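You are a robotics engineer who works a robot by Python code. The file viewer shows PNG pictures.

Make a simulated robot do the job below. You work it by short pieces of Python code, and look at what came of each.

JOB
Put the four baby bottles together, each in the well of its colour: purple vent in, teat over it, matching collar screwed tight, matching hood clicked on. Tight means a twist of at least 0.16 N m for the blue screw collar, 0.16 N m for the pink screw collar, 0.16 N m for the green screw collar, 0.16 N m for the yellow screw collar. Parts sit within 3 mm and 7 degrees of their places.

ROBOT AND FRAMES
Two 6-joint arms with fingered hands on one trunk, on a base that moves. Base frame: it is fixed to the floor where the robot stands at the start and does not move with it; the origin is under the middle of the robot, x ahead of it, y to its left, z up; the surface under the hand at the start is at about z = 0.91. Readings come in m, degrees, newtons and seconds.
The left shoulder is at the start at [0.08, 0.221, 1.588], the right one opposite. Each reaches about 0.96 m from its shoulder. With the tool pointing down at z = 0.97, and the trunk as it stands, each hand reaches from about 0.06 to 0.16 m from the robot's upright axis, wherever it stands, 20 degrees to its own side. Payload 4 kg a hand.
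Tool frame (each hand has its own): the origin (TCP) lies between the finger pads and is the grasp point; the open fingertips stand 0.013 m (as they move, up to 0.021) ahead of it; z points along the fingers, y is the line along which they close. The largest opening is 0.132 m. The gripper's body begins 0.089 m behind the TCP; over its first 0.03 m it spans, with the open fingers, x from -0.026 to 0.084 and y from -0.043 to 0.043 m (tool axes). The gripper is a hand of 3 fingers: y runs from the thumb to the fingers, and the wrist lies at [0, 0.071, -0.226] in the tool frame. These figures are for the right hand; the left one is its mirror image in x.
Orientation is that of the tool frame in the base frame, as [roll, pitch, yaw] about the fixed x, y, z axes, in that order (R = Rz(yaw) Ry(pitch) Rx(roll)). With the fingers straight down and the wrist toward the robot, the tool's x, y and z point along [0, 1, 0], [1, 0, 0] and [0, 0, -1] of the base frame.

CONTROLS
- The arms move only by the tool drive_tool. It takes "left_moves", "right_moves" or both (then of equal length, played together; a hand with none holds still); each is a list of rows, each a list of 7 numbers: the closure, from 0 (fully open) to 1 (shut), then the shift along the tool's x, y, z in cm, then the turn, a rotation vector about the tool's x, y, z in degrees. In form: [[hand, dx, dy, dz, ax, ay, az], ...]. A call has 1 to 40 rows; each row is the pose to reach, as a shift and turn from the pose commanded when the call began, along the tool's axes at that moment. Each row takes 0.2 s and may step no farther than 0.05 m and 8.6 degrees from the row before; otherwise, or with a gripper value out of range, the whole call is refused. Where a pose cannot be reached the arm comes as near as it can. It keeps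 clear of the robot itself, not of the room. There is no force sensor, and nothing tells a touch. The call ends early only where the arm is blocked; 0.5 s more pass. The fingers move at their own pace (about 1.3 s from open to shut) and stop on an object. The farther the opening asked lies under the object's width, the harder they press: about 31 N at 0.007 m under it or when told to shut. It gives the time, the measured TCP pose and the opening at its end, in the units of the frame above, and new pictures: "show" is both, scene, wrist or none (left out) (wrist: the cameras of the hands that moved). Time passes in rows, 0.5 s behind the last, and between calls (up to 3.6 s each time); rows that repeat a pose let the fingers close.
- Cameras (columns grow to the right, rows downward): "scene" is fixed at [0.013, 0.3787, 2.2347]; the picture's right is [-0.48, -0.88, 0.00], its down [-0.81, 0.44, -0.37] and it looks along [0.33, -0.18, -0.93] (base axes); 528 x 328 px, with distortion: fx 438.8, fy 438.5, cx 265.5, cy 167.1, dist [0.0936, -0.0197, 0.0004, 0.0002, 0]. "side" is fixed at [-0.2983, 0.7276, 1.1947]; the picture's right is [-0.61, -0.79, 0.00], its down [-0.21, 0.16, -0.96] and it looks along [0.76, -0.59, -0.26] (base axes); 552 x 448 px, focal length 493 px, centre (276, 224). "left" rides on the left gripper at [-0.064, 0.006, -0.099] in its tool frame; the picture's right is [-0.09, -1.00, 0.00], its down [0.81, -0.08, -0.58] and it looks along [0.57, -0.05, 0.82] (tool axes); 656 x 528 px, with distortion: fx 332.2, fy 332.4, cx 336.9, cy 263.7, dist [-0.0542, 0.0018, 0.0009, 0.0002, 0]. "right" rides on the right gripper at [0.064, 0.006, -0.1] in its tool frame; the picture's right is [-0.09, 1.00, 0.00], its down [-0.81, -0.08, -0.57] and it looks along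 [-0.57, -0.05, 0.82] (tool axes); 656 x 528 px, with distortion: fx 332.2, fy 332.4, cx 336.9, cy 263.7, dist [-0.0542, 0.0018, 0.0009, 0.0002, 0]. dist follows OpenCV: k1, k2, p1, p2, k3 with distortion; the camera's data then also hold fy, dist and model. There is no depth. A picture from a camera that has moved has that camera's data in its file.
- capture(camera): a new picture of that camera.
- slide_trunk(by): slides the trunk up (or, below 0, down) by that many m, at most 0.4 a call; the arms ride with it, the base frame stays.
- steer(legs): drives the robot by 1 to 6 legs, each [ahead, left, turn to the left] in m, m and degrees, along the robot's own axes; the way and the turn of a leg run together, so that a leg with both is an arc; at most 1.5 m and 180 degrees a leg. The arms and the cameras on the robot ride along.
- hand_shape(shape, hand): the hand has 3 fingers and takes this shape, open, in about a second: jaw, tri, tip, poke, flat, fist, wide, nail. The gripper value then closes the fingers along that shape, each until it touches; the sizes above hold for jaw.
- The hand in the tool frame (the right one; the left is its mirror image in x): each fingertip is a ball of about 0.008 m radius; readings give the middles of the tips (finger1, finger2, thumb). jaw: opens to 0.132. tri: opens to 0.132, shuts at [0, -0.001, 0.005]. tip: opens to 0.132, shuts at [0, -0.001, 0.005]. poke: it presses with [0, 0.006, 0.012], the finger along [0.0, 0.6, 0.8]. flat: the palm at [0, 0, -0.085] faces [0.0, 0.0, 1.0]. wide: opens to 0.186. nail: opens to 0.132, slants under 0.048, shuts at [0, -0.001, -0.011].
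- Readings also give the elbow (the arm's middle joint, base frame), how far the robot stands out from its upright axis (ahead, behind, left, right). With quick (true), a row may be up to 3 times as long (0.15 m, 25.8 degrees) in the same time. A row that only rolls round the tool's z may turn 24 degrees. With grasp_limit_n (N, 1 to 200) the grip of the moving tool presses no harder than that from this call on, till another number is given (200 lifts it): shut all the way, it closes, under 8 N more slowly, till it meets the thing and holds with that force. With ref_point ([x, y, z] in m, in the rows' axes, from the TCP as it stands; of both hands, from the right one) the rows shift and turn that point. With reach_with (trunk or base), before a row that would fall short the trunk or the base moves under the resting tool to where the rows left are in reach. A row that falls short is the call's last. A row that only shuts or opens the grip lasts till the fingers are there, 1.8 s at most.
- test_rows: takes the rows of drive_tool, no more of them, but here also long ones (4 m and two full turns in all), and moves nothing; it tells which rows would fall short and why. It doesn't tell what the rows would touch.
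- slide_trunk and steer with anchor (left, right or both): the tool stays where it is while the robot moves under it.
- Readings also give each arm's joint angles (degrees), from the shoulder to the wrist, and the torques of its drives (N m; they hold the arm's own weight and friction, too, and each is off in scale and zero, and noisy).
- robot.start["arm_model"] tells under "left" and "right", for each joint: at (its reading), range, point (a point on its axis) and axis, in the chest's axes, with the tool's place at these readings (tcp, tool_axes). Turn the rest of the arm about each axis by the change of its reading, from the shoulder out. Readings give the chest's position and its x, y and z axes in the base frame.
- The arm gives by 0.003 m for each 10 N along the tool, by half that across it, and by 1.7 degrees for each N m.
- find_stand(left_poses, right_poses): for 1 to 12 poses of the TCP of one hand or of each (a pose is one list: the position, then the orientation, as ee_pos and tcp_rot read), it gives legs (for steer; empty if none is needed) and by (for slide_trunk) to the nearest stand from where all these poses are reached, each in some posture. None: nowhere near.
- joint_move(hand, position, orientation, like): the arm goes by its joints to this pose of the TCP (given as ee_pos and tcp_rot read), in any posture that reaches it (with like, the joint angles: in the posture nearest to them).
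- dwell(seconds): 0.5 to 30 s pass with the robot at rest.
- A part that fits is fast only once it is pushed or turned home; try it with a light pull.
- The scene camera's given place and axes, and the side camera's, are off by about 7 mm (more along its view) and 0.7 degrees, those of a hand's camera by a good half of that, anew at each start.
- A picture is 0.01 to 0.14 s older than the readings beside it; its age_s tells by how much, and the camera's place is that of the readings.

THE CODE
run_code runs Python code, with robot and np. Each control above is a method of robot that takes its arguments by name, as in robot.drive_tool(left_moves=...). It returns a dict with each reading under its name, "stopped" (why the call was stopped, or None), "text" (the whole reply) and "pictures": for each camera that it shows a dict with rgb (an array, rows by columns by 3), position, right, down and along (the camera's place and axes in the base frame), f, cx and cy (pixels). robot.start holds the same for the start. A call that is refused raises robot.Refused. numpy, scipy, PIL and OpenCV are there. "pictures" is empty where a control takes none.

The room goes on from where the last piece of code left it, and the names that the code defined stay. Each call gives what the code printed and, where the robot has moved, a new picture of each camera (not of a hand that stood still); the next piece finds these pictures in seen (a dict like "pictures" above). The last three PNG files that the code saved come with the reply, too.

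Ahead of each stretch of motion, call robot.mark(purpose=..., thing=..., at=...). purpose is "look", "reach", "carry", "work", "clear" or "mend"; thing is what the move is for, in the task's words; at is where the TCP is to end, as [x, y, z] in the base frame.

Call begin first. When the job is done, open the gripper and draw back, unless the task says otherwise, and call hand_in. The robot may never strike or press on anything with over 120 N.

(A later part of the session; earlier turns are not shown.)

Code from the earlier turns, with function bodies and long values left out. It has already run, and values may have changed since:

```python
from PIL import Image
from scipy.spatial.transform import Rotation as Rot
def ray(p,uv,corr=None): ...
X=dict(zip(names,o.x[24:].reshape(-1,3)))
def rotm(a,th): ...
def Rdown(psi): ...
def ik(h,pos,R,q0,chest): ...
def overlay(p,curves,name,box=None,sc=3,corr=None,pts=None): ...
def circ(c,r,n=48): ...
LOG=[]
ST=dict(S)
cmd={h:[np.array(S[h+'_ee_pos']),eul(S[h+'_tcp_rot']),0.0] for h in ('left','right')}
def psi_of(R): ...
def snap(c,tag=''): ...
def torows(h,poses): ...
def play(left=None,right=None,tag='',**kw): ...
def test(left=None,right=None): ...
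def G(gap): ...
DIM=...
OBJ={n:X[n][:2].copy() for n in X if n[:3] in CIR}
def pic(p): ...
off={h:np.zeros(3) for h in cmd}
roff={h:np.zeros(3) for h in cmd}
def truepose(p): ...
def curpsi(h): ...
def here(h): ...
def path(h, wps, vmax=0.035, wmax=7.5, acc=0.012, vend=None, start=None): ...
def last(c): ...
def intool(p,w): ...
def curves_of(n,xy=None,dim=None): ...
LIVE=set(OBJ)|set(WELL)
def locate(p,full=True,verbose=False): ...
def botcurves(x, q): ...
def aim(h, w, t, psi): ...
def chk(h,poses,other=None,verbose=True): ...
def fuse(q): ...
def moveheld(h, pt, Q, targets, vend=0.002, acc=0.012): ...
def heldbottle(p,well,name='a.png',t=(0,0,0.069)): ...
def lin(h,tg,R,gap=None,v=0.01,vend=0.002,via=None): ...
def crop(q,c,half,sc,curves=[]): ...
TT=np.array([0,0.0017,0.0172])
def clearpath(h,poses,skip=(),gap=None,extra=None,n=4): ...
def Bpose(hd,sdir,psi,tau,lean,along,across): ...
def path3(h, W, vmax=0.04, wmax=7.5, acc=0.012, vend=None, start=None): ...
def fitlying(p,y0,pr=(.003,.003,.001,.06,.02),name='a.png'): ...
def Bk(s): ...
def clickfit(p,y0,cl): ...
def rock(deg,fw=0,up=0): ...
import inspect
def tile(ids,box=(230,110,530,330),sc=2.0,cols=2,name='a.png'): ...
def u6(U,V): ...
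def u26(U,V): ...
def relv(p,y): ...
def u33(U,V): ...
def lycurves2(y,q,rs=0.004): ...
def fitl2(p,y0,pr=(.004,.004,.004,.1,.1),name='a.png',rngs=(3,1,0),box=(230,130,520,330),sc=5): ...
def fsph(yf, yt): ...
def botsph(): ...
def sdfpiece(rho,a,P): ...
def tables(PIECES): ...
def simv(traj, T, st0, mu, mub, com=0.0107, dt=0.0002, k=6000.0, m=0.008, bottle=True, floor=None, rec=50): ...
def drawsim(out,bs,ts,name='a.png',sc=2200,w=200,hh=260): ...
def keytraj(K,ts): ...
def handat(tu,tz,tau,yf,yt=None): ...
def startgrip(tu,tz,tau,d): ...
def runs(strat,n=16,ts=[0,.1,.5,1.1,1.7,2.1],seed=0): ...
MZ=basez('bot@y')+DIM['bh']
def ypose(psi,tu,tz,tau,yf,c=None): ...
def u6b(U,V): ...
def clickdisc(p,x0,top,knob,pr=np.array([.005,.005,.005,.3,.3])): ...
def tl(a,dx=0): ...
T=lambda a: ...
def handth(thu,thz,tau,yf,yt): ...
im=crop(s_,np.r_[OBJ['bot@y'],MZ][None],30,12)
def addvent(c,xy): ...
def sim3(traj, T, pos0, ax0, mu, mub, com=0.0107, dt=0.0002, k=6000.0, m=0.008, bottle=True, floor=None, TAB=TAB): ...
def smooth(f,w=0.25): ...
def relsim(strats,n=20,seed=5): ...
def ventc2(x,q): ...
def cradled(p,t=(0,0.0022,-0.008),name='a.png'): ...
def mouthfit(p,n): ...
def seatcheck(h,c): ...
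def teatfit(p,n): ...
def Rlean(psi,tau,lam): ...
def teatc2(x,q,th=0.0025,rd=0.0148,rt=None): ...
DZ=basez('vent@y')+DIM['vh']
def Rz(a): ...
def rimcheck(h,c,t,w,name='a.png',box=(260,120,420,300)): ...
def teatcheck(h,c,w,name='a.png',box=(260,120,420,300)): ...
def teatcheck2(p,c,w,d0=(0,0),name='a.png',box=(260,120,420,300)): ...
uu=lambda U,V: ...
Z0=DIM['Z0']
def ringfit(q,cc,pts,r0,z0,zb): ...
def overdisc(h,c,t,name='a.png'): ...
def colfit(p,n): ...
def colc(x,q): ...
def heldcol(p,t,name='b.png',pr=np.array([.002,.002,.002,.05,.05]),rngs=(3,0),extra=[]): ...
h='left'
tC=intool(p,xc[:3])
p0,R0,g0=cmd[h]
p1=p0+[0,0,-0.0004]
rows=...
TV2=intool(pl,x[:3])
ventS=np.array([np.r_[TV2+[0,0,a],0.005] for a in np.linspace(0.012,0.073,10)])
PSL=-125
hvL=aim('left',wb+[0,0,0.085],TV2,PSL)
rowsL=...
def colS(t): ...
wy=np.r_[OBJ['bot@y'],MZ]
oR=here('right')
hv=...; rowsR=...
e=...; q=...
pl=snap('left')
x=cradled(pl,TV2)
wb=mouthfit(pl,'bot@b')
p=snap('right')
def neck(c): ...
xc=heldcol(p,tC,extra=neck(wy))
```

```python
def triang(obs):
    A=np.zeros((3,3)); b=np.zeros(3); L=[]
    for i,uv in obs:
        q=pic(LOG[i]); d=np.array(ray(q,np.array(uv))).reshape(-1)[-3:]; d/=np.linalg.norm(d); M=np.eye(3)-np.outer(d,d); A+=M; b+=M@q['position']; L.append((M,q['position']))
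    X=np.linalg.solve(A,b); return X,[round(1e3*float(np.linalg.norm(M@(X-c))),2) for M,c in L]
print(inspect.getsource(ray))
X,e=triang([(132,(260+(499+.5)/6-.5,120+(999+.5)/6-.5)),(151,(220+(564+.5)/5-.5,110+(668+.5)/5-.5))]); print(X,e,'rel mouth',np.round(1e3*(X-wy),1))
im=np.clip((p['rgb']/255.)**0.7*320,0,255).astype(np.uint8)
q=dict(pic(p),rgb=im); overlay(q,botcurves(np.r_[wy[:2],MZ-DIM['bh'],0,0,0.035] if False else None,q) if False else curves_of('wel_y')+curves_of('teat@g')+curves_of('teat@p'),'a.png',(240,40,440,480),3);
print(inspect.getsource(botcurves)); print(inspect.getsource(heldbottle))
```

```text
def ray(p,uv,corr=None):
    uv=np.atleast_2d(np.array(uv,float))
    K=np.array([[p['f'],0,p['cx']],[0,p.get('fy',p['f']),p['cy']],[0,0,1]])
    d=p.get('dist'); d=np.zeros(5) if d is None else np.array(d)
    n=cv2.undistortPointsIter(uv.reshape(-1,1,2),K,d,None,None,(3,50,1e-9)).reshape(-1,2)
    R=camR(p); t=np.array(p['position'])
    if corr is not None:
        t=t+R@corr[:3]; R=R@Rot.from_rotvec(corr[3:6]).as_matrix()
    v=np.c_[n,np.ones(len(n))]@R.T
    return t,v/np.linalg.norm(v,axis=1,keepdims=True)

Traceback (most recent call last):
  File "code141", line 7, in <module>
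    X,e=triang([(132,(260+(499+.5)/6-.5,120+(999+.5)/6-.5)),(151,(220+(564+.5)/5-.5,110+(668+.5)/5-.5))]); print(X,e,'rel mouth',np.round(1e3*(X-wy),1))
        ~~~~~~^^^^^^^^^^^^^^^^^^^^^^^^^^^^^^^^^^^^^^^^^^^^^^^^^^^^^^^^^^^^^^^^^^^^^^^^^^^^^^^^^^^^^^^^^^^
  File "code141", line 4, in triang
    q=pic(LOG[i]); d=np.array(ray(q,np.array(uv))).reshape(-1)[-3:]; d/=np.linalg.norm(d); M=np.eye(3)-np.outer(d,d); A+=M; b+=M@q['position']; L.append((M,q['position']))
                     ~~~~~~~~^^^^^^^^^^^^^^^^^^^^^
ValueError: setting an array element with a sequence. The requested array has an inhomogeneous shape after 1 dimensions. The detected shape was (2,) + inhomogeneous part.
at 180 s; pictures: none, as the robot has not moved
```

```python
def triang(obs):
    A=np.zeros((3,3)); b=np.zeros(3); L=[]
    for i,uv in obs:
        c,d=ray(pic(LOG[i]),np.array(uv)); d=d[0]; M=np.eye(3)-np.outer(d,d); A+=M; b+=M@c; L.append((M,c))
    X=np.linalg.solve(A,b); return X,[round(1e3*float(np.linalg.norm(M@(X-c))),2) for M,c in L]
X,e=triang([(132,(260+(499+.5)/6-.5,120+(999+.5)/6-.5)),(151,(220+(564+.5)/5-.5,110+(668+.5)/5-.5))]); print(X,e,'rel mouth',np.round(1e3*(X-wy),1))
im=np.clip((p['rgb']/255.)**0.7*320,0,255).astype(np.uint8)
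q=dict(pic(p),rgb=im); overlay(q,curves_of('wel_y')+curves_of('teat@g')+curves_of('teat@p')+[circ(np.r_[OBJ[n],DZ+0.0348],0.0042) for n in ('teat@g','teat@p')],'a.png',(240,40,440,480),3);
```

```text
[ 0.4442 -0.033   0.9614] [0.05, 0.05] rel mouth [ 1.8  1.  38.3]
at 180 s; pictures: a.png
```

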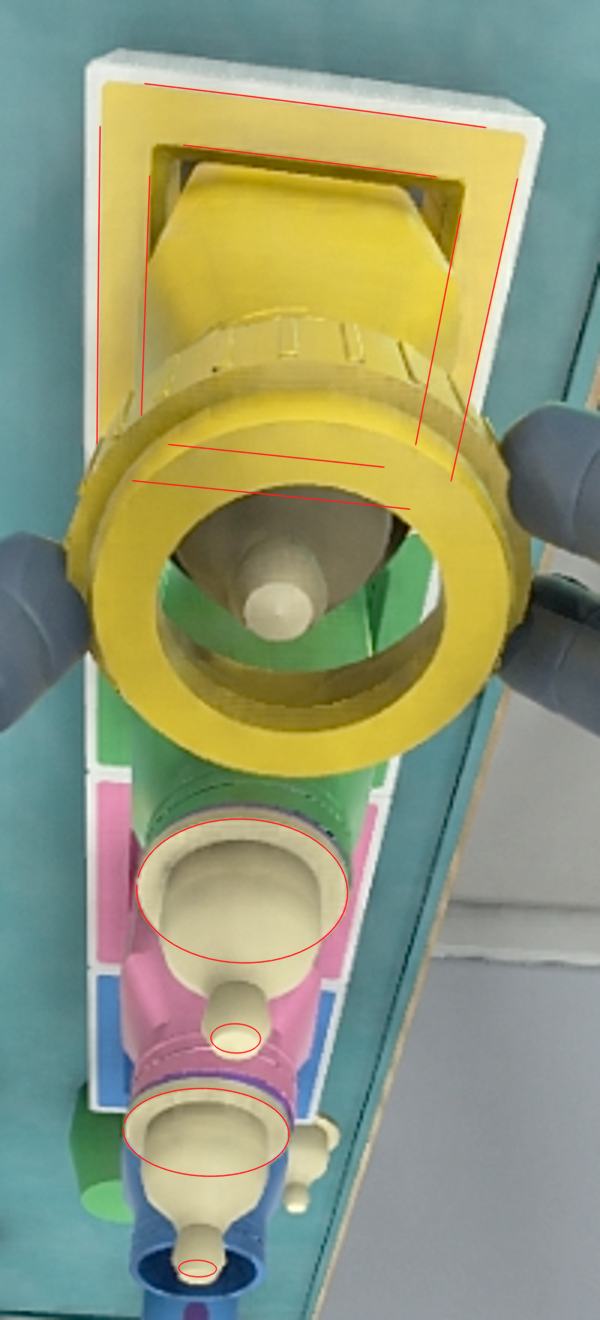

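```python
tC=0.5*(tC+intool(p,xc[:3])); o,R=truepose(p); cT=np.array([0.4438,-0.0332])
rowsR=moveheld('right',o+R@tC,Rot.from_rotvec(np.radians([-0.2,0,0])).as_matrix(),[(np.r_[cT,0.937],0.005),(np.r_[cT,0.9266],0.004)],vend=0.0015)
TRL=np.array([0.0001,0.0015,0.0160]); tg=aim('left',wb,TRL,PSL); rowsL=lin('left',tg,Rdown(PSL),None,v=0.018,via=0.5)
r=play(left=rowsL,right=rowsR,tag='cyon',show='wrist')
pl=snap('left'); LIVE.discard('bot@b'); locate(pl,False); LIVE.add('bot@b'); print('mouth in tool',intool(pl,wb))
q=pic(pl); q=dict(q,rgb=np.clip((q['rgb']/255.)**0.7*320,0,255).astype(np.uint8)); overlay(q,curves_of('bot@b',wb),'a.png',(220,130,460,330),4)
p=snap('right'); LIVE.discard('teat@y'); locate(p,False); LIVE.add('teat@y')
xc=heldcol(p,tC,extra=[circ(np.r_[0.4442,-0.033,0.9614],0.0042)])
```

```text
left pos [0.4321 0.2307 0.9387] psi -125.00 err mm [-1.6 -2.4  0.8] deg [ 0.08 -0.23  0.07] gap 0.0257 q [-8.8, -10.2, 0.0, 112.1, -35.8, -83.1, -117.7] tq [-0.71, 3.65, -0.16, 8.06, -0.67, 0.2, -0.13]
right pos [ 0.445  -0.0312  0.9414] psi -166.20 err mm [-4.3 -2.6  1. ] deg [ 0.15 -0.11 -0.07] gap 0.0484 q [-30.3, -5.7, 0.0, 108.4, -11.8, -64.3, -162.1] tq [-1.6, 7.99, 1.04, 7.75, -0.12, 0.77, 0.04]
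pic 154 PC [ 0.1  0.1 -0.6] [0.12 0.02 0.2 ] used ['col_g', 'hood_g', 'hood_y'] dropped ['col_p']
left true [0.4325 0.2312 0.9388] off mm [-1.3 -1.9  1. ] rot [ 0.19 -0.16  0.28]
mouth in tool [0.0005 0.0015 0.0157]
pic 155 PC [0.8 0.9 0.4] [-0.02 -0.27  0.13] used ['col_b', 'col_g', 'hood_g', 'teat@g', 'teat@p', 'teatB'] dropped ['bot@b', 'hood_b']
right true [ 0.4458 -0.031   0.9421] off mm [-3.5 -2.3  1.7] rot [ 0.16 -0.31  0.1 ]
fit rms px [(0, 55, 0.41), (1, 41, 0.37), (2, 30, 0.48)]
collar foot [ 0.444  -0.0327  0.926 ] tilt [-0.16 -0.55] in tool [0.0012 0.0022 0.0161]
at 182 s; pictures: scene, right, left, side, a.png, b.png
```

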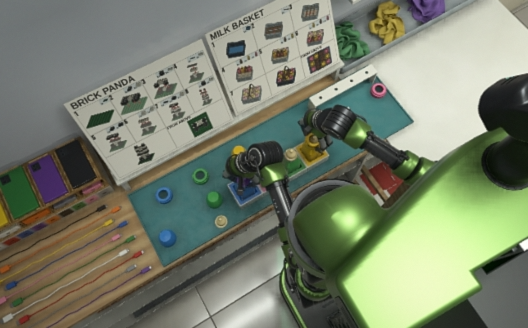

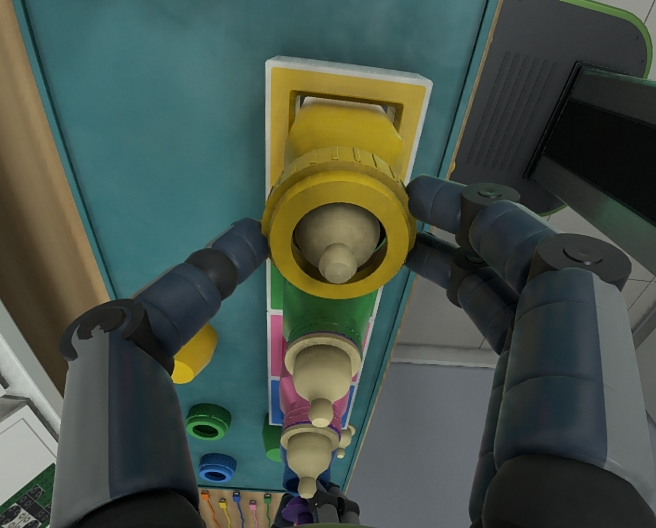

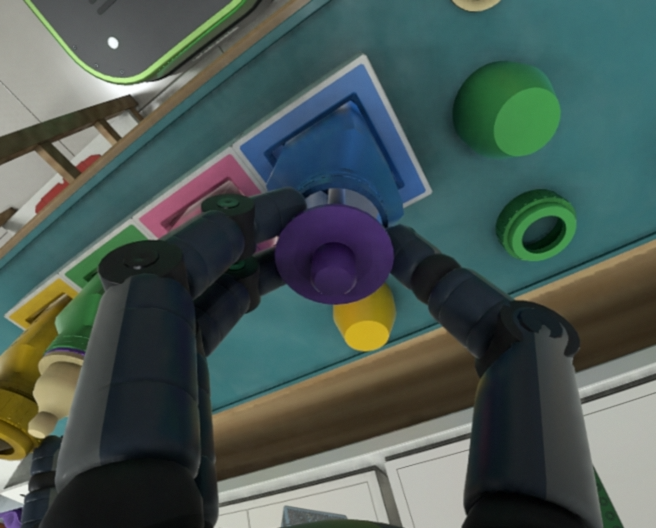

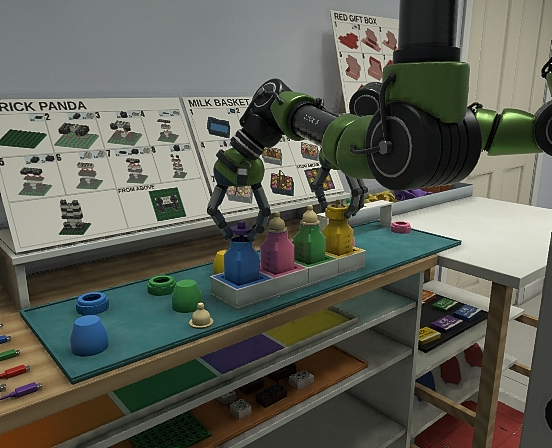

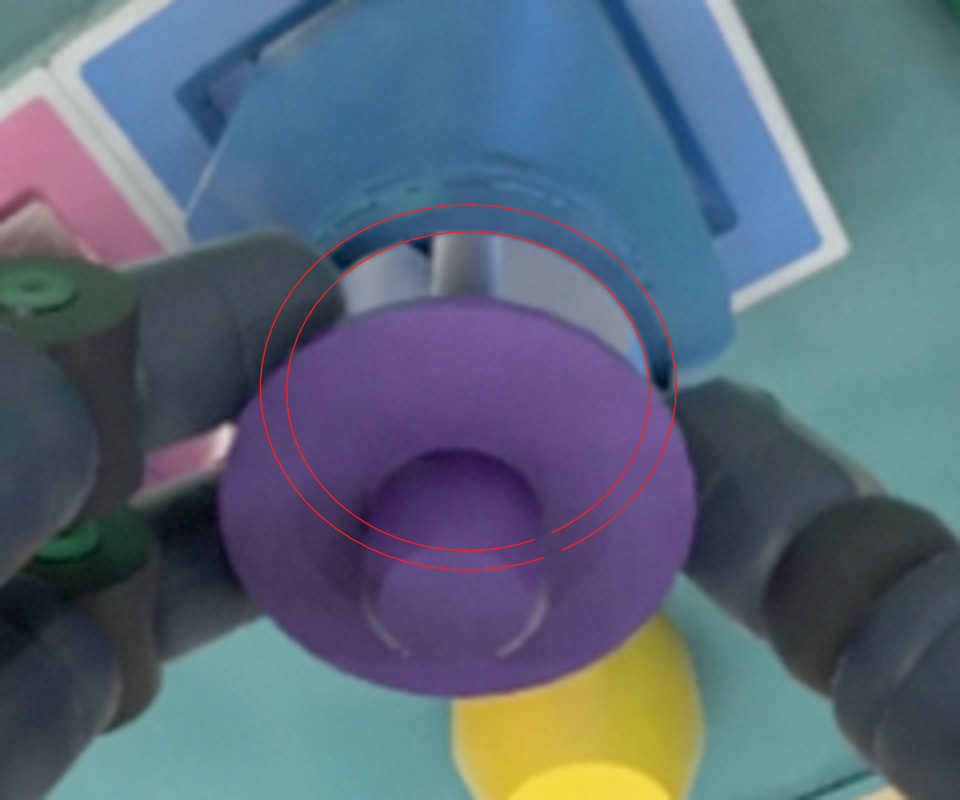

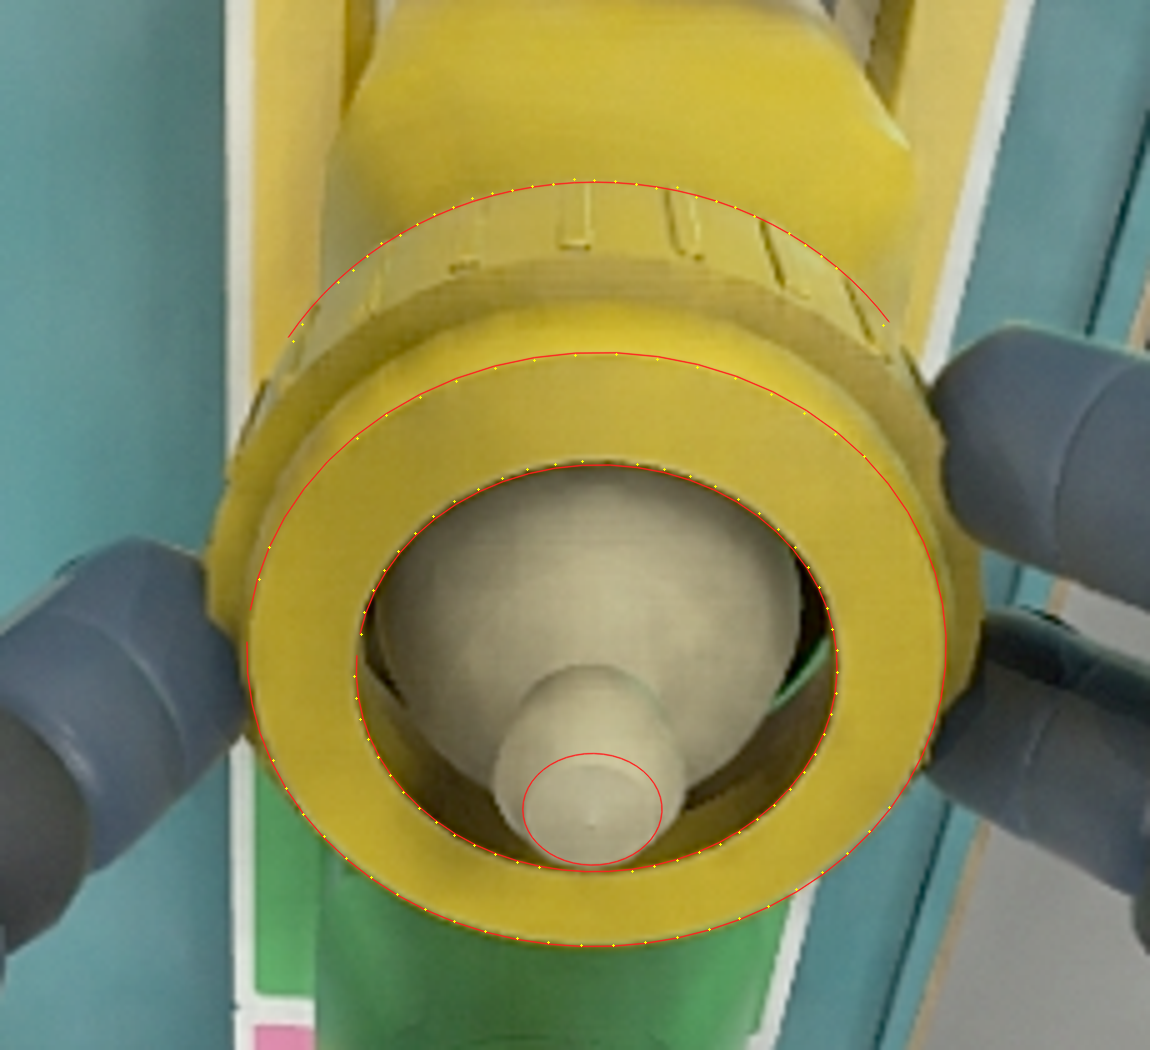

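```python
cB=np.array([0.4425,-0.0339]); p0,R0,g0=cmd['right']; d=np.r_[1.25*(cB-xc[:2]),0.0002]
rowsR=[(p0+d*s,R0,g0) for s in (0.3,0.6,0.9,1,1)]
pL,RL,gL=cmd['left']; rowsL=[(pL+RL@[0.0003,0,dz],RL,G(gp)) for dz,gp in ((0.0002,0.032),(0.0008,0.039),(0.0014,0.046),(0.0015,0.052),(0.0015,0.052))]
robot.mark(purpose='carry',thing='yellow screw collar',at=[float(v) for v in p0+d+off['right']-[0,0,0.006]])
r=play(left=rowsL,right=rowsR,tag='cyshift',show='wrist')
pl,x=seatcheck('left','b')
p=snap('right'); LIVE.discard('teat@y'); locate(p,False); LIVE.add('teat@y')
xc=heldcol(p,tC,name='c.png',extra=[circ(np.r_[0.4442,-0.033,0.9614],0.0042)])
```

```text
left pos [0.4323 0.2313 0.9386] psi -125.00 err mm [-1.7 -1.7  2.2] deg [ 0.08 -0.23  0.07] gap 0.0512 q [-8.8, -10.1, 0.0, 111.8, -35.8, -82.9, -117.6] tq [-0.13, 4.37, 0.14, 8.59, -0.6, 0.24, -0.17]
right pos [ 0.4432 -0.0309  0.9428] psi -166.10 err mm [-4.2 -0.8  2.2] deg [ 0.15 -0.11  0.03] gap 0.0484 q [-30.4, -6.0, 0.0, 108.8, -11.9, -64.5, -162.1] tq [-0.96, 7.47, 1.18, 7.93, -0.08, 0.64, 0.1]
pic 158 PC [ 0.2  0.6 -0.4] [ 0.03 -0.03  0.03] used ['col_g', 'hood_g', 'hood_y'] dropped []
left true [0.4327 0.2316 0.9373] off mm [-1.3 -1.4  0.9] rot [ 0.11 -0.28  0.14]
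fit rms px [(0, 43, 0.24), (1, 15, 0.33), (2, 23, 0.51)]
disc rel mouth [ 2.1 -1.   0.9] tilt [-0.0281 -0.0085]
pic 160 PC [ 0.4 -0.2 -0.4] [0.11 0.01 0.02] used ['col_b', 'col_g', 'hood_b', 'hood_g', 'teat@g', 'teat@p', 'teatB'] dropped []
right true [ 0.4438 -0.0312  0.9423] off mm [-3.6 -1.1  1.7] rot [ 0.29 -0.03  0.01]
fit rms px [(0, 58, 0.4), (1, 41, 0.42), (2, 31, 0.44)]
collar foot [ 0.442  -0.033   0.9263] tilt [-0.   -0.23] in tool [0.0012 0.0022 0.016 ]
at 184 s; pictures: scene, left, side, a.png, b.png, c.png
```

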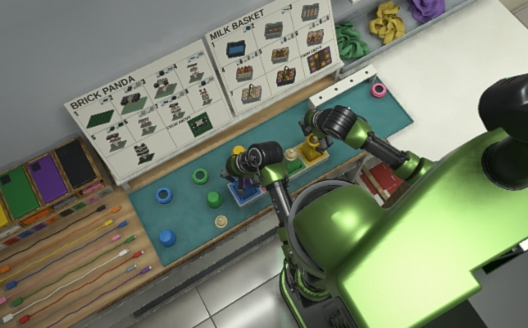

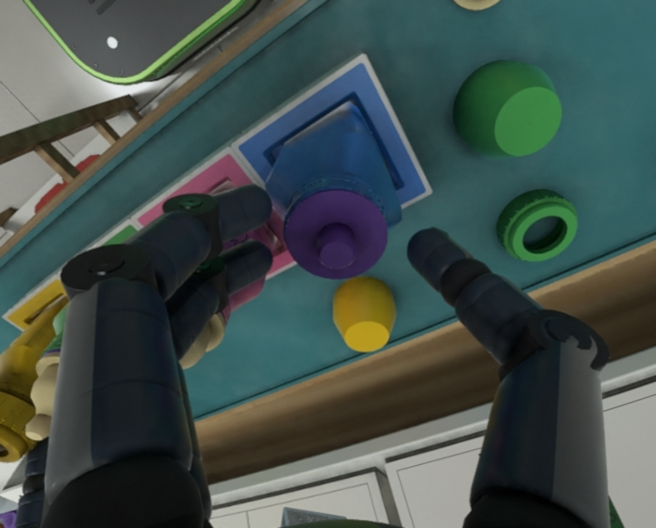

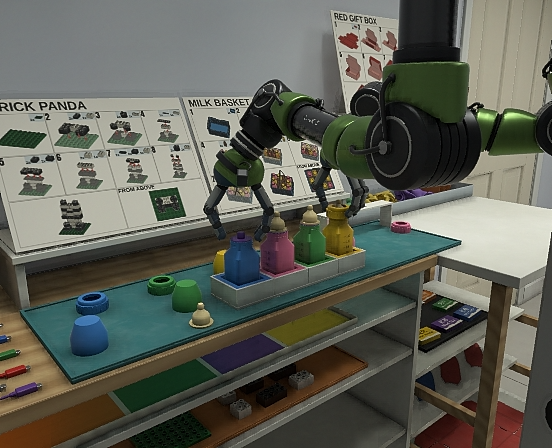

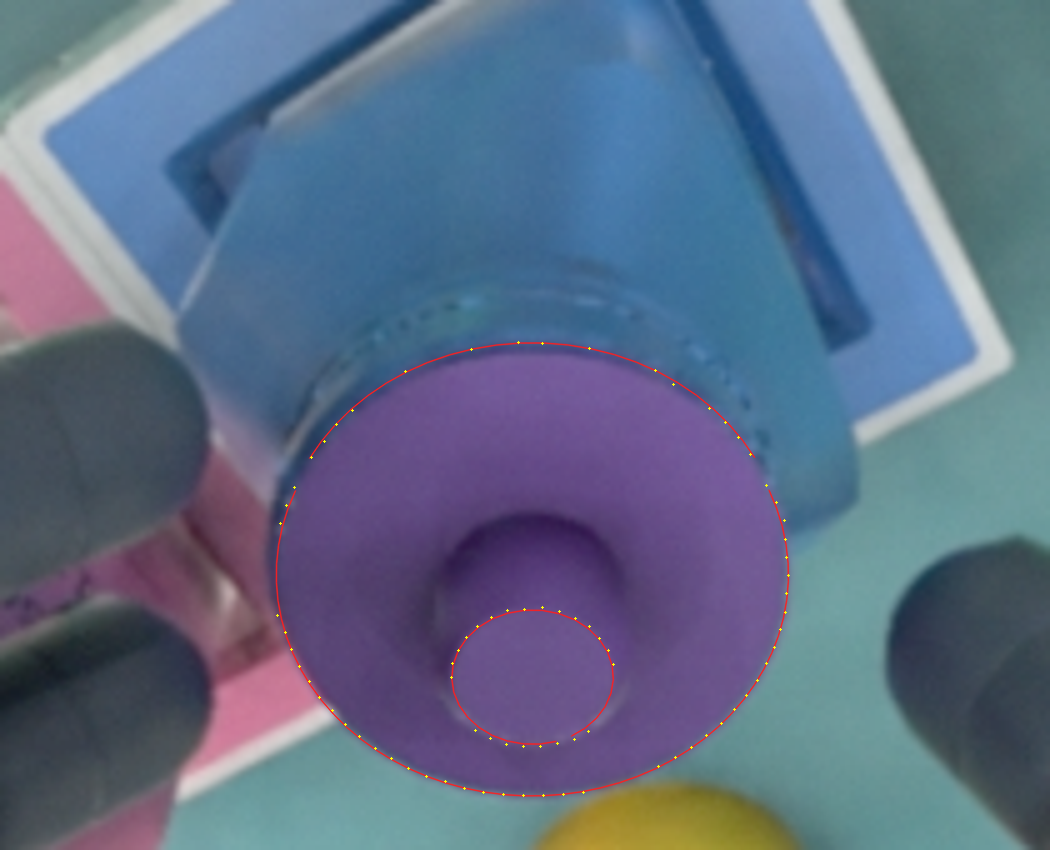

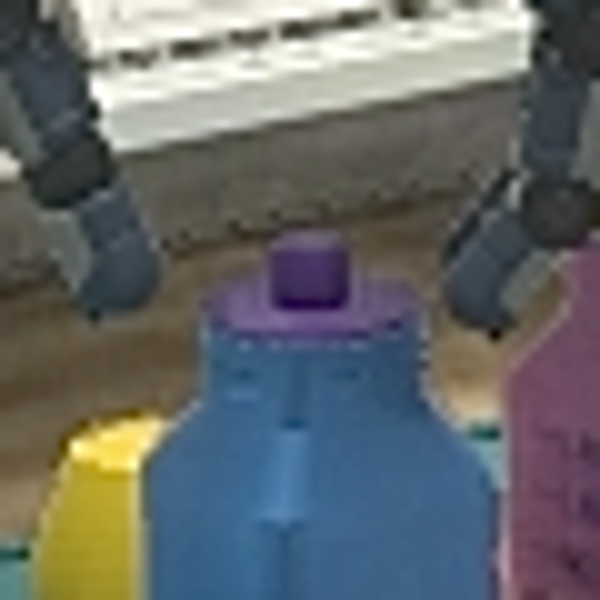

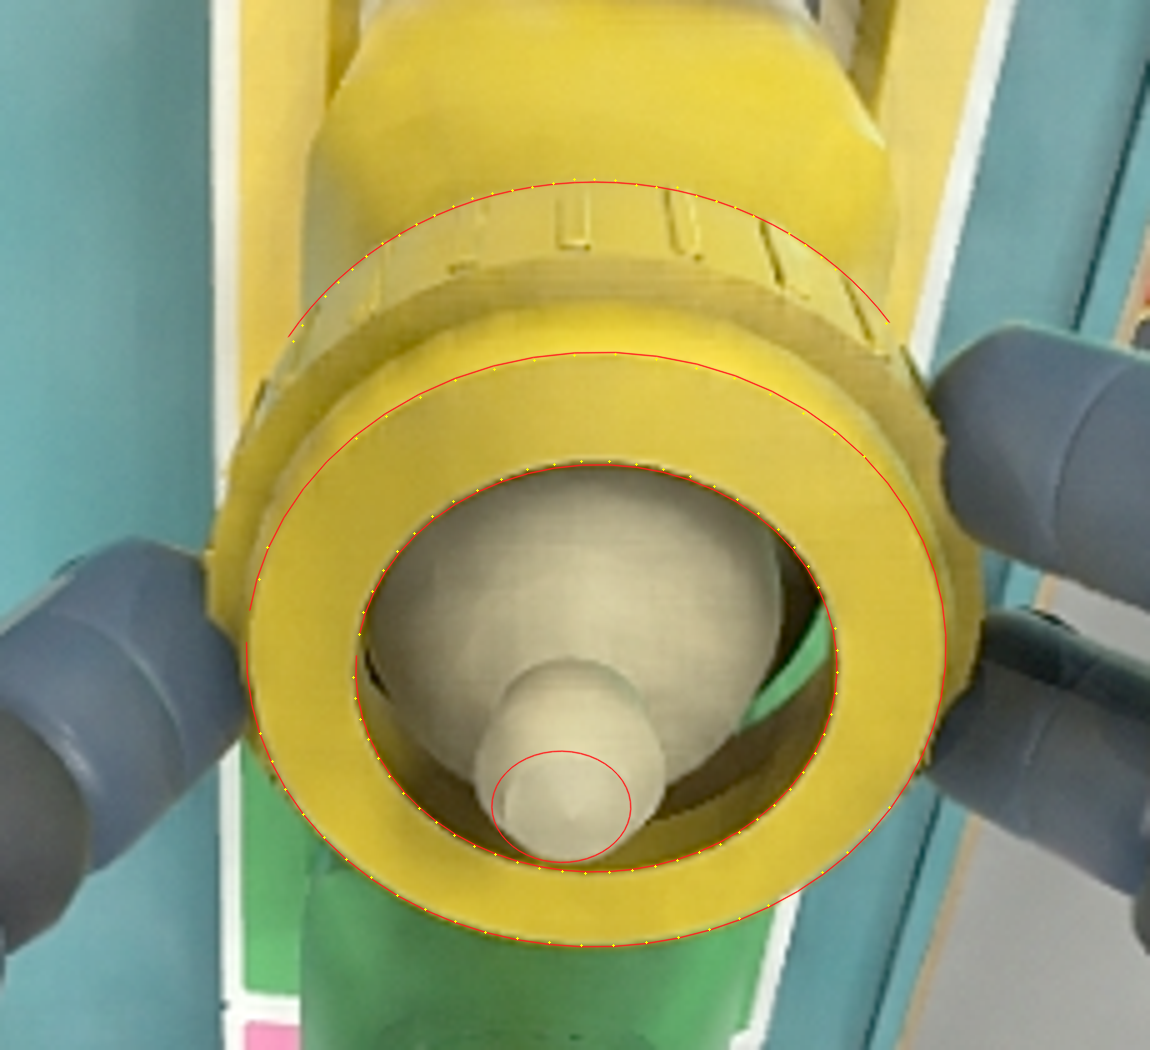

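```python
x[:2]=OBJ['bot@b']+[0.0015,-0.0007]; addvent('b',x)
p0,R0,g0=cmd['right']; d=np.r_[0.0003,-0.0013,0]
rowsR=[(p0+d*s+[0,0,-dz],R0,g0) for s,dz in ((0.6,0),(1,0.0005),(1,0.002),(1,0.0035),(1,0.005),(1,0.0065))]
wB=np.r_[OBJ['teatB'],Z0]; PSL=-108; hv=aim('left',wB+[0,0,0.035],TT,PSL); oL=here('left')
rowsL=path('left',[(oL+[0,0.002,0.032],-124,0.050,0.015,0.02),(hv+[0.004,-0.012,0.10],PSL,0.042,0.03,0.04),(hv,PSL,0.042,0,0.035)],vmax=0.045)
ok=chk('left',rowsL,rowsR); c_=clearpath('left',rowsL)
if ok and c_>0.003:
    r=play(left=rowsL,right=rowsR,tag='cydown',show='wrist'); print(ST['right_fingertips'])
    pl=last('left'); locate(pl,False); wB=teatfit(pl,'teatB'); print(intool(pl,wB))
    p=snap('right'); LIVE.discard('teat@y'); locate(p,False)
    xc=heldcol(p,tC,name='c.png',extra=[circ(np.r_[0.4442,-0.033,0.9614],0.0042)])
    s_=snap('side'); Image.fromarray(crop(s_,wy[None],30,12)).save('b.png')
```

```text
left 11 rows; joint margin 28 at 2 arm gap 0.12 q end [  13.  -13.    0.  101.  -36.  -70. -114.]
clear mm [('obs@b', 9.6), ('vent@b', 10.4), ('teatB', 19.2), ('teat@p', 26.3)]
left pos [0.3821 0.348  0.8602] psi -108.10 err mm [-2.2 -2.1  0.1] deg [0.04 0.16 0.04] gap 0.0428 q [12.2, -14.1, 0.0, 102.5, -36.3, -70.2, -113.2] tq [0.02, 2.7, 0.3, 8.58, -0.67, 0.26, -0.16]
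right pos [ 0.4447 -0.0336  0.9355] psi -166.10 err mm [-3.  -2.2  1.4] deg [ 0.12 -0.01  0.02] gap 0.0455 q [-30.0, -6.1, 0.0, 107.7, -11.7, -63.2, -162.2] tq [-0.91, 8.53, 1.22, 7.77, -0.18, 0.72, 0.15]
[[0.0121, 0.0309, 0.004], [-0.011, 0.0309, 0.005], [0.0001, -0.031, 0.0041]]
pic 162 PC [-0.1  0.2  0. ] [0.03 0.01 0.05] used ['col_g', 'hood_g', 'teatB'] dropped []
left true [0.3816 0.3485 0.8604] off mm [-2.7 -1.6  0.3] rot [0.09 0.14 0.15]
teatB seen at [0.3825 0.3471] pts 48 rms 0.13 map [0.3825 0.3471]
[0.0016 0.0009 0.0515]
pic 163 PC [-0.   0.9 -0.5] [ 0.07 -0.01  0.03] used ['col_b', 'col_g', 'hood_b', 'hood_g', 'teat@g', 'teat@p', 'teatB', 'vent@b'] dropped []
right true [ 0.4447 -0.033   0.9354] off mm [-3.  -1.6  1.4] rot [0.26 0.02 0.  ]
fit rms px [(0, 49, 0.55), (1, 39, 0.46), (2, 29, 0.41)]
collar foot [ 0.4435 -0.0346  0.9192] tilt [-0.15  0.1 ] in tool [0.0012 0.0016 0.0162]
at 187 s; pictures: scene, right, left, side, c.png, b.png
```

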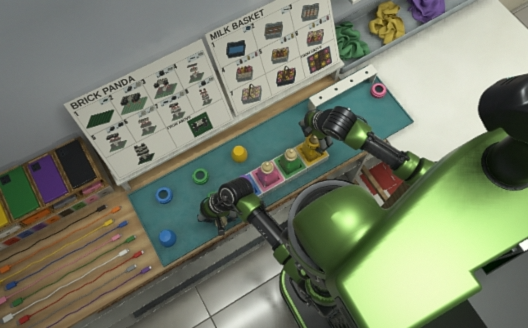

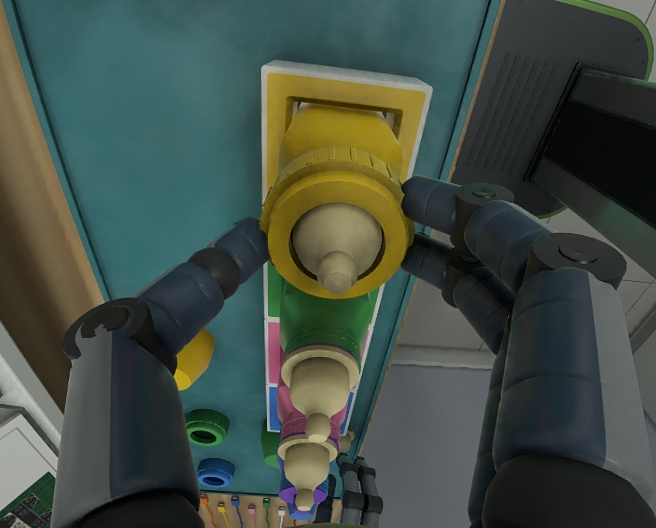

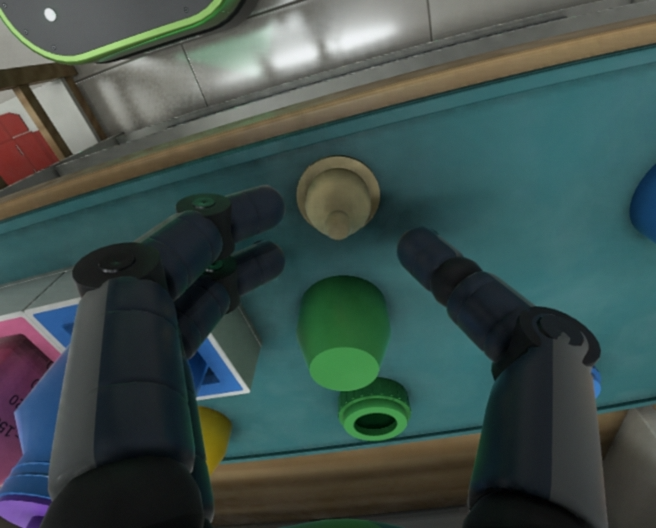

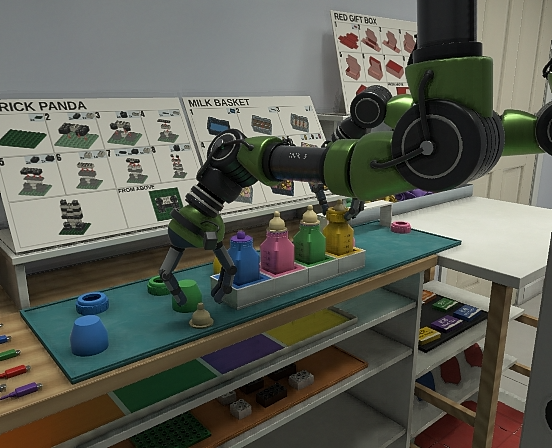

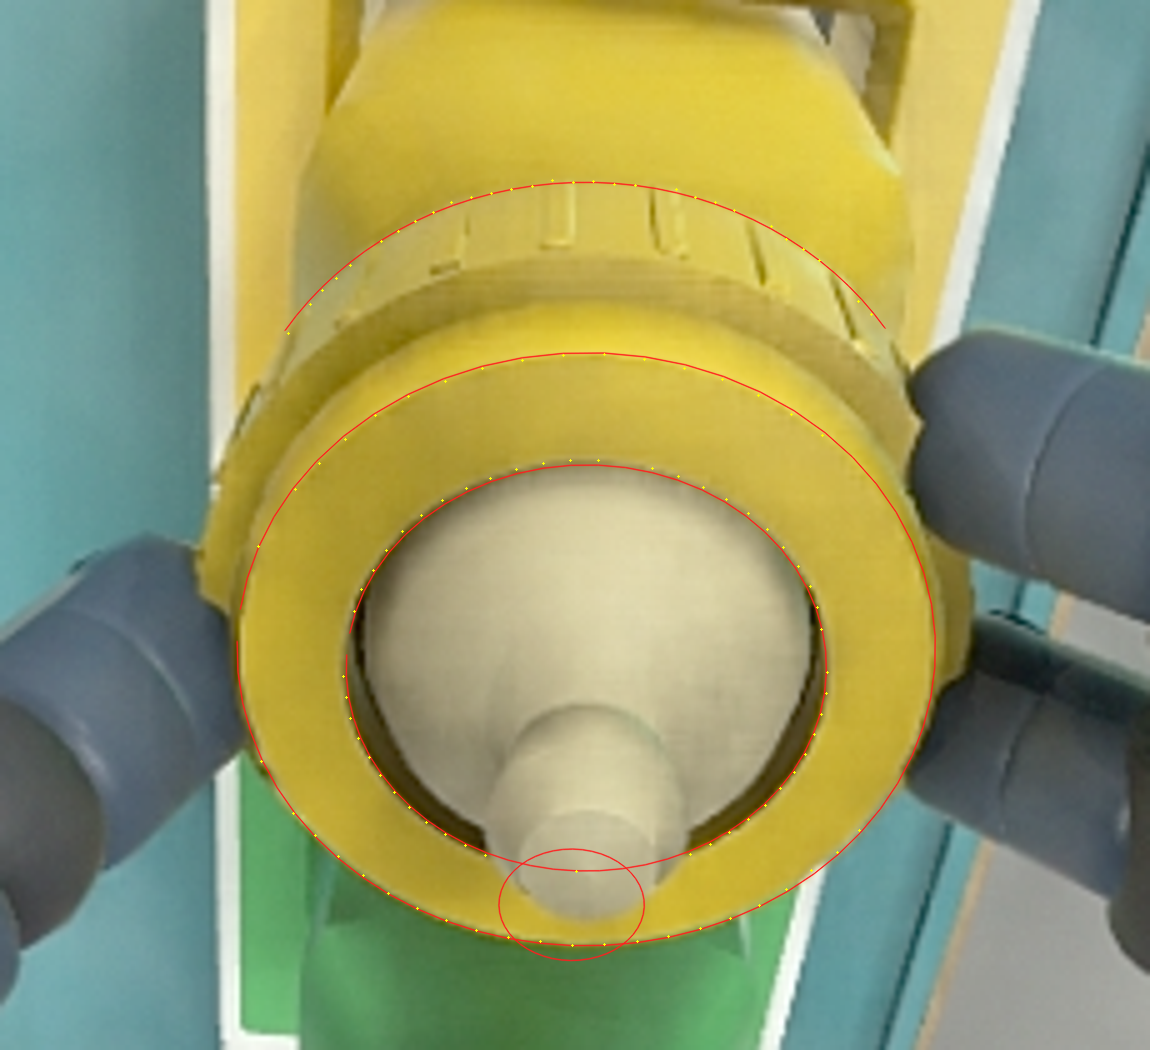

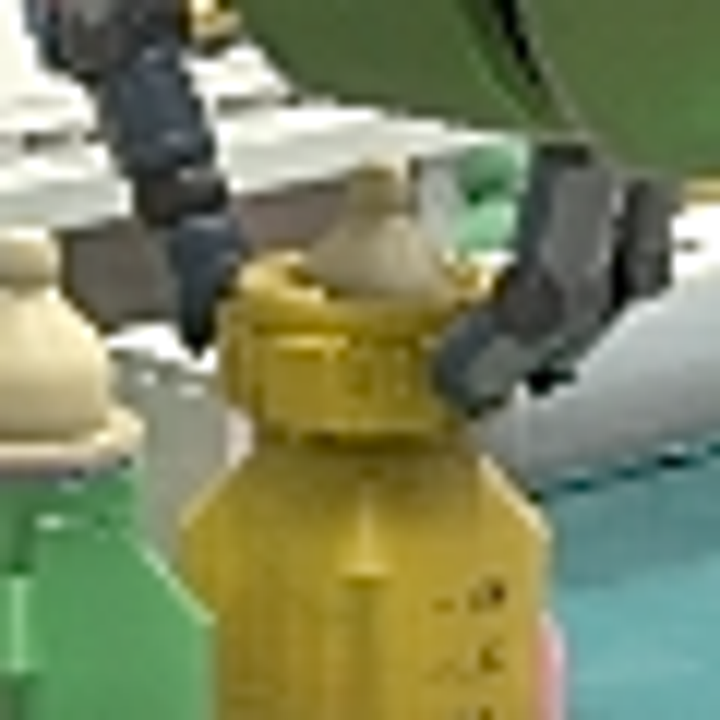

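```python
def turn(h,cxy,t,ps0,ps1,z0,z1,g,start=None,step=15,c0=None):
    # turn the hand about the upright line through tool point t, kept at cxy; z: height of t
    n=max(2,int(np.ceil(abs(ps1-ps0)/step))+1); w=np.ones(n); w[0]=w[-1]=0.55; S=np.cumsum(w)/w.sum(); rows=[]; Ro=Rot.from_rotvec(-roff[h]*[1,1,0]).as_matrix()
    for s in S:
        ps=ps0+s*(ps1-ps0); c=np.array(cxy) if c0 is None else np.array(c0)+min(1,3*s)*(np.array(cxy)-np.array(c0))
        rows.append((np.r_[c,z0+s*(z1-z0)]-Rdown(ps)@t-off[h],Rdown(ps)@RL0[h],g))
    return rows
def setRL(h): RL0[h]=Rdown(psi_of(cmd[h][1])).T@cmd[h][1]
RL0={}; setRL('right'); print(np.degrees(Rot.from_matrix(RL0['right']).as_rotvec()))
tC=intool(p,xc[:3]); h='right'
rows=turn(h,(0.4426,-0.0340),tC,curpsi(h),104,xc[2]-0.0005,xc[2]-0.003,cmd[h][2],c0=xc[:2])
print(np.round(torows(h,rows),2)); chk(h,rows); clearpath(h,rows,skip=('obs@y',),gap=0.046); print(test(right=rows))
```

```text
[-0.141   0.4184 -0.0005]
[[ 0.68  0.01  0.01  0.07 -0.06 -0.02  8.1 ]
 [ 0.68  0.01  0.02  0.11 -0.17 -0.06 22.84]
 [ 0.68  0.04  0.03  0.15 -0.27 -0.09 37.57]
 [ 0.68  0.09  0.04  0.2  -0.38 -0.13 52.3 ]
 [ 0.68  0.14  0.05  0.24 -0.49 -0.17 67.04]
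 [ 0.68  0.18  0.09  0.28 -0.6  -0.2  81.77]
 [ 0.68  0.2   0.11  0.3  -0.66 -0.22 89.87]]
right 7 rows; joint margin 4 at 6 arm gap 0.166 q end [ -36.    9.    0.   90.  -39. -111.  -79.]
clear mm [('teat@g', 17.0), ('obs@g', 22.8), ('wells', 72.0), ('teat@p', 101.1)]
every row is in reach
right fingertips at the last pose, as now bent (base frame): [[0.425, -0.008, 0.929], [0.448, -0.002, 0.928], [0.451, -0.066, 0.928]]
at 187 s; pictures: scene, side
```

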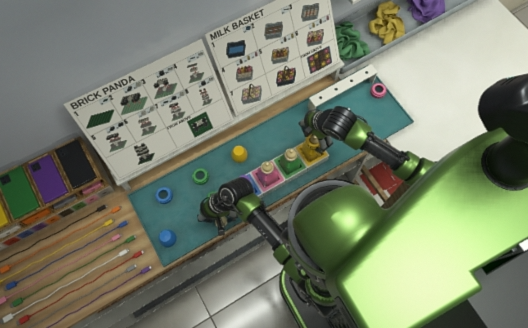

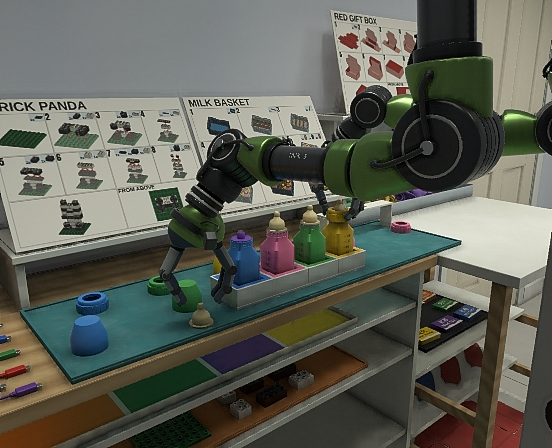

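```python
def turn(h,cxy,t,dps,z0,z1,g,start=None,step=15,c0=None):
    # roll the hand by dps (yaw, + = anticlockwise from above) about the line through tool point t, kept at cxy; z: height of t
    R0=(start or cmd[h])[1]; n=max(2,int(np.ceil(abs(dps)/step))+1); w=np.ones(n); w[0]=w[-1]=0.55; S=np.cumsum(w)/w.sum(); rows=[]
    for s in S:
        R=R0@rotm([0,0,1],-np.radians(s*dps)); c=np.array(cxy) if c0 is None else np.array(c0)+min(1,3*s)*(np.array(cxy)-np.array(c0))
        rows.append((np.r_[c,z0+s*(z1-z0)]-Rdown(psi_of(R))@t-off[h],R,g))
    return rows
rowsR=turn(h,(0.4426,-0.0340),tC,-90,xc[2]-0.0005,xc[2]-0.003,cmd[h][2],c0=xc[:2])
tgB=aim('left',wB,TT+[0,0,0.0003],-108); rowsL=lin('left',tgB,Rdown(-108),0.040,v=0.01,via=0.5)
robot.mark(purpose='work',thing='yellow screw collar',at=[float(v) for v in rowsR[-1][0]+off[h]])
r=play(left=rowsL,right=rowsR,tag='cy1',show='wrist'); print(ST['right_fingertips'])
pl=last('left'); locate(pl,False); wB=teatfit(pl,'teatB'); print(intool(pl,wB))
p=snap('right'); locate(p,False); xc=heldcol(p,tC,name='c.png')
s_=snap('side'); Image.fromarray(crop(s_,wy[None],30,12)).save('b.png')
```

```text
left pos [0.3847 0.3503 0.8266] psi -108.00 err mm [-1.  -0.   0.5] deg [-0.23  0.14  0.15] gap 0.0411 q [12.4, -12.9, 0.0, 96.0, -37.3, -65.4, -109.7] tq [-0.48, 3.05, 0.08, 8.5, -0.54, 0.25, -0.17]
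right pos [ 0.4427 -0.035   0.934 ] psi 104.00 err mm [-4.5 -1.4  2.9] deg [-0.12 -0.28  0.13] gap 0.0454 q [-36.6, 7.1, 0.0, 92.6, -40.4, -111.9, -78.8] tq [-0.25, 11.31, 1.19, 5.31, -0.12, -0.1, 0.12]
[[0.0121, 0.0309, 0.004], [-0.011, 0.0309, 0.005], [0.0001, -0.031, 0.0041]]
pic 166 PC [ 0.2 -0.9  0. ] [ 0.02  0.03 -0.  ] used ['col_b', 'col_g', 'hood_g', 'teatB'] dropped []
left true [0.3846 0.3492 0.8272] off mm [-1.1 -1.2  1.1] rot [-0.18  0.14  0.15]
teatB seen at [0.3825 0.3471] pts 38 rms 0.16 map [0.3825 0.3471]
[-0.0014  0.0026  0.0183]
pic 167 PC [ 0.  -0.3  0.3] [-0.01 -0.02 -0.05] used ['hole2', 'hood_p'] dropped []
right true [ 0.4431 -0.0354  0.9349] off mm [-4.1 -1.8  3.8] rot [-0.15 -0.27  0.07]
fit rms px [(0, 43, 0.59), (1, 36, 0.44), (2, 30, 0.35)]
collar foot [ 0.4417 -0.0342  0.9184] tilt [-0.19  0.18] in tool [0.0011 0.0017 0.0164]
at 189 s; pictures: scene, right, left, side, c.png, b.png
```

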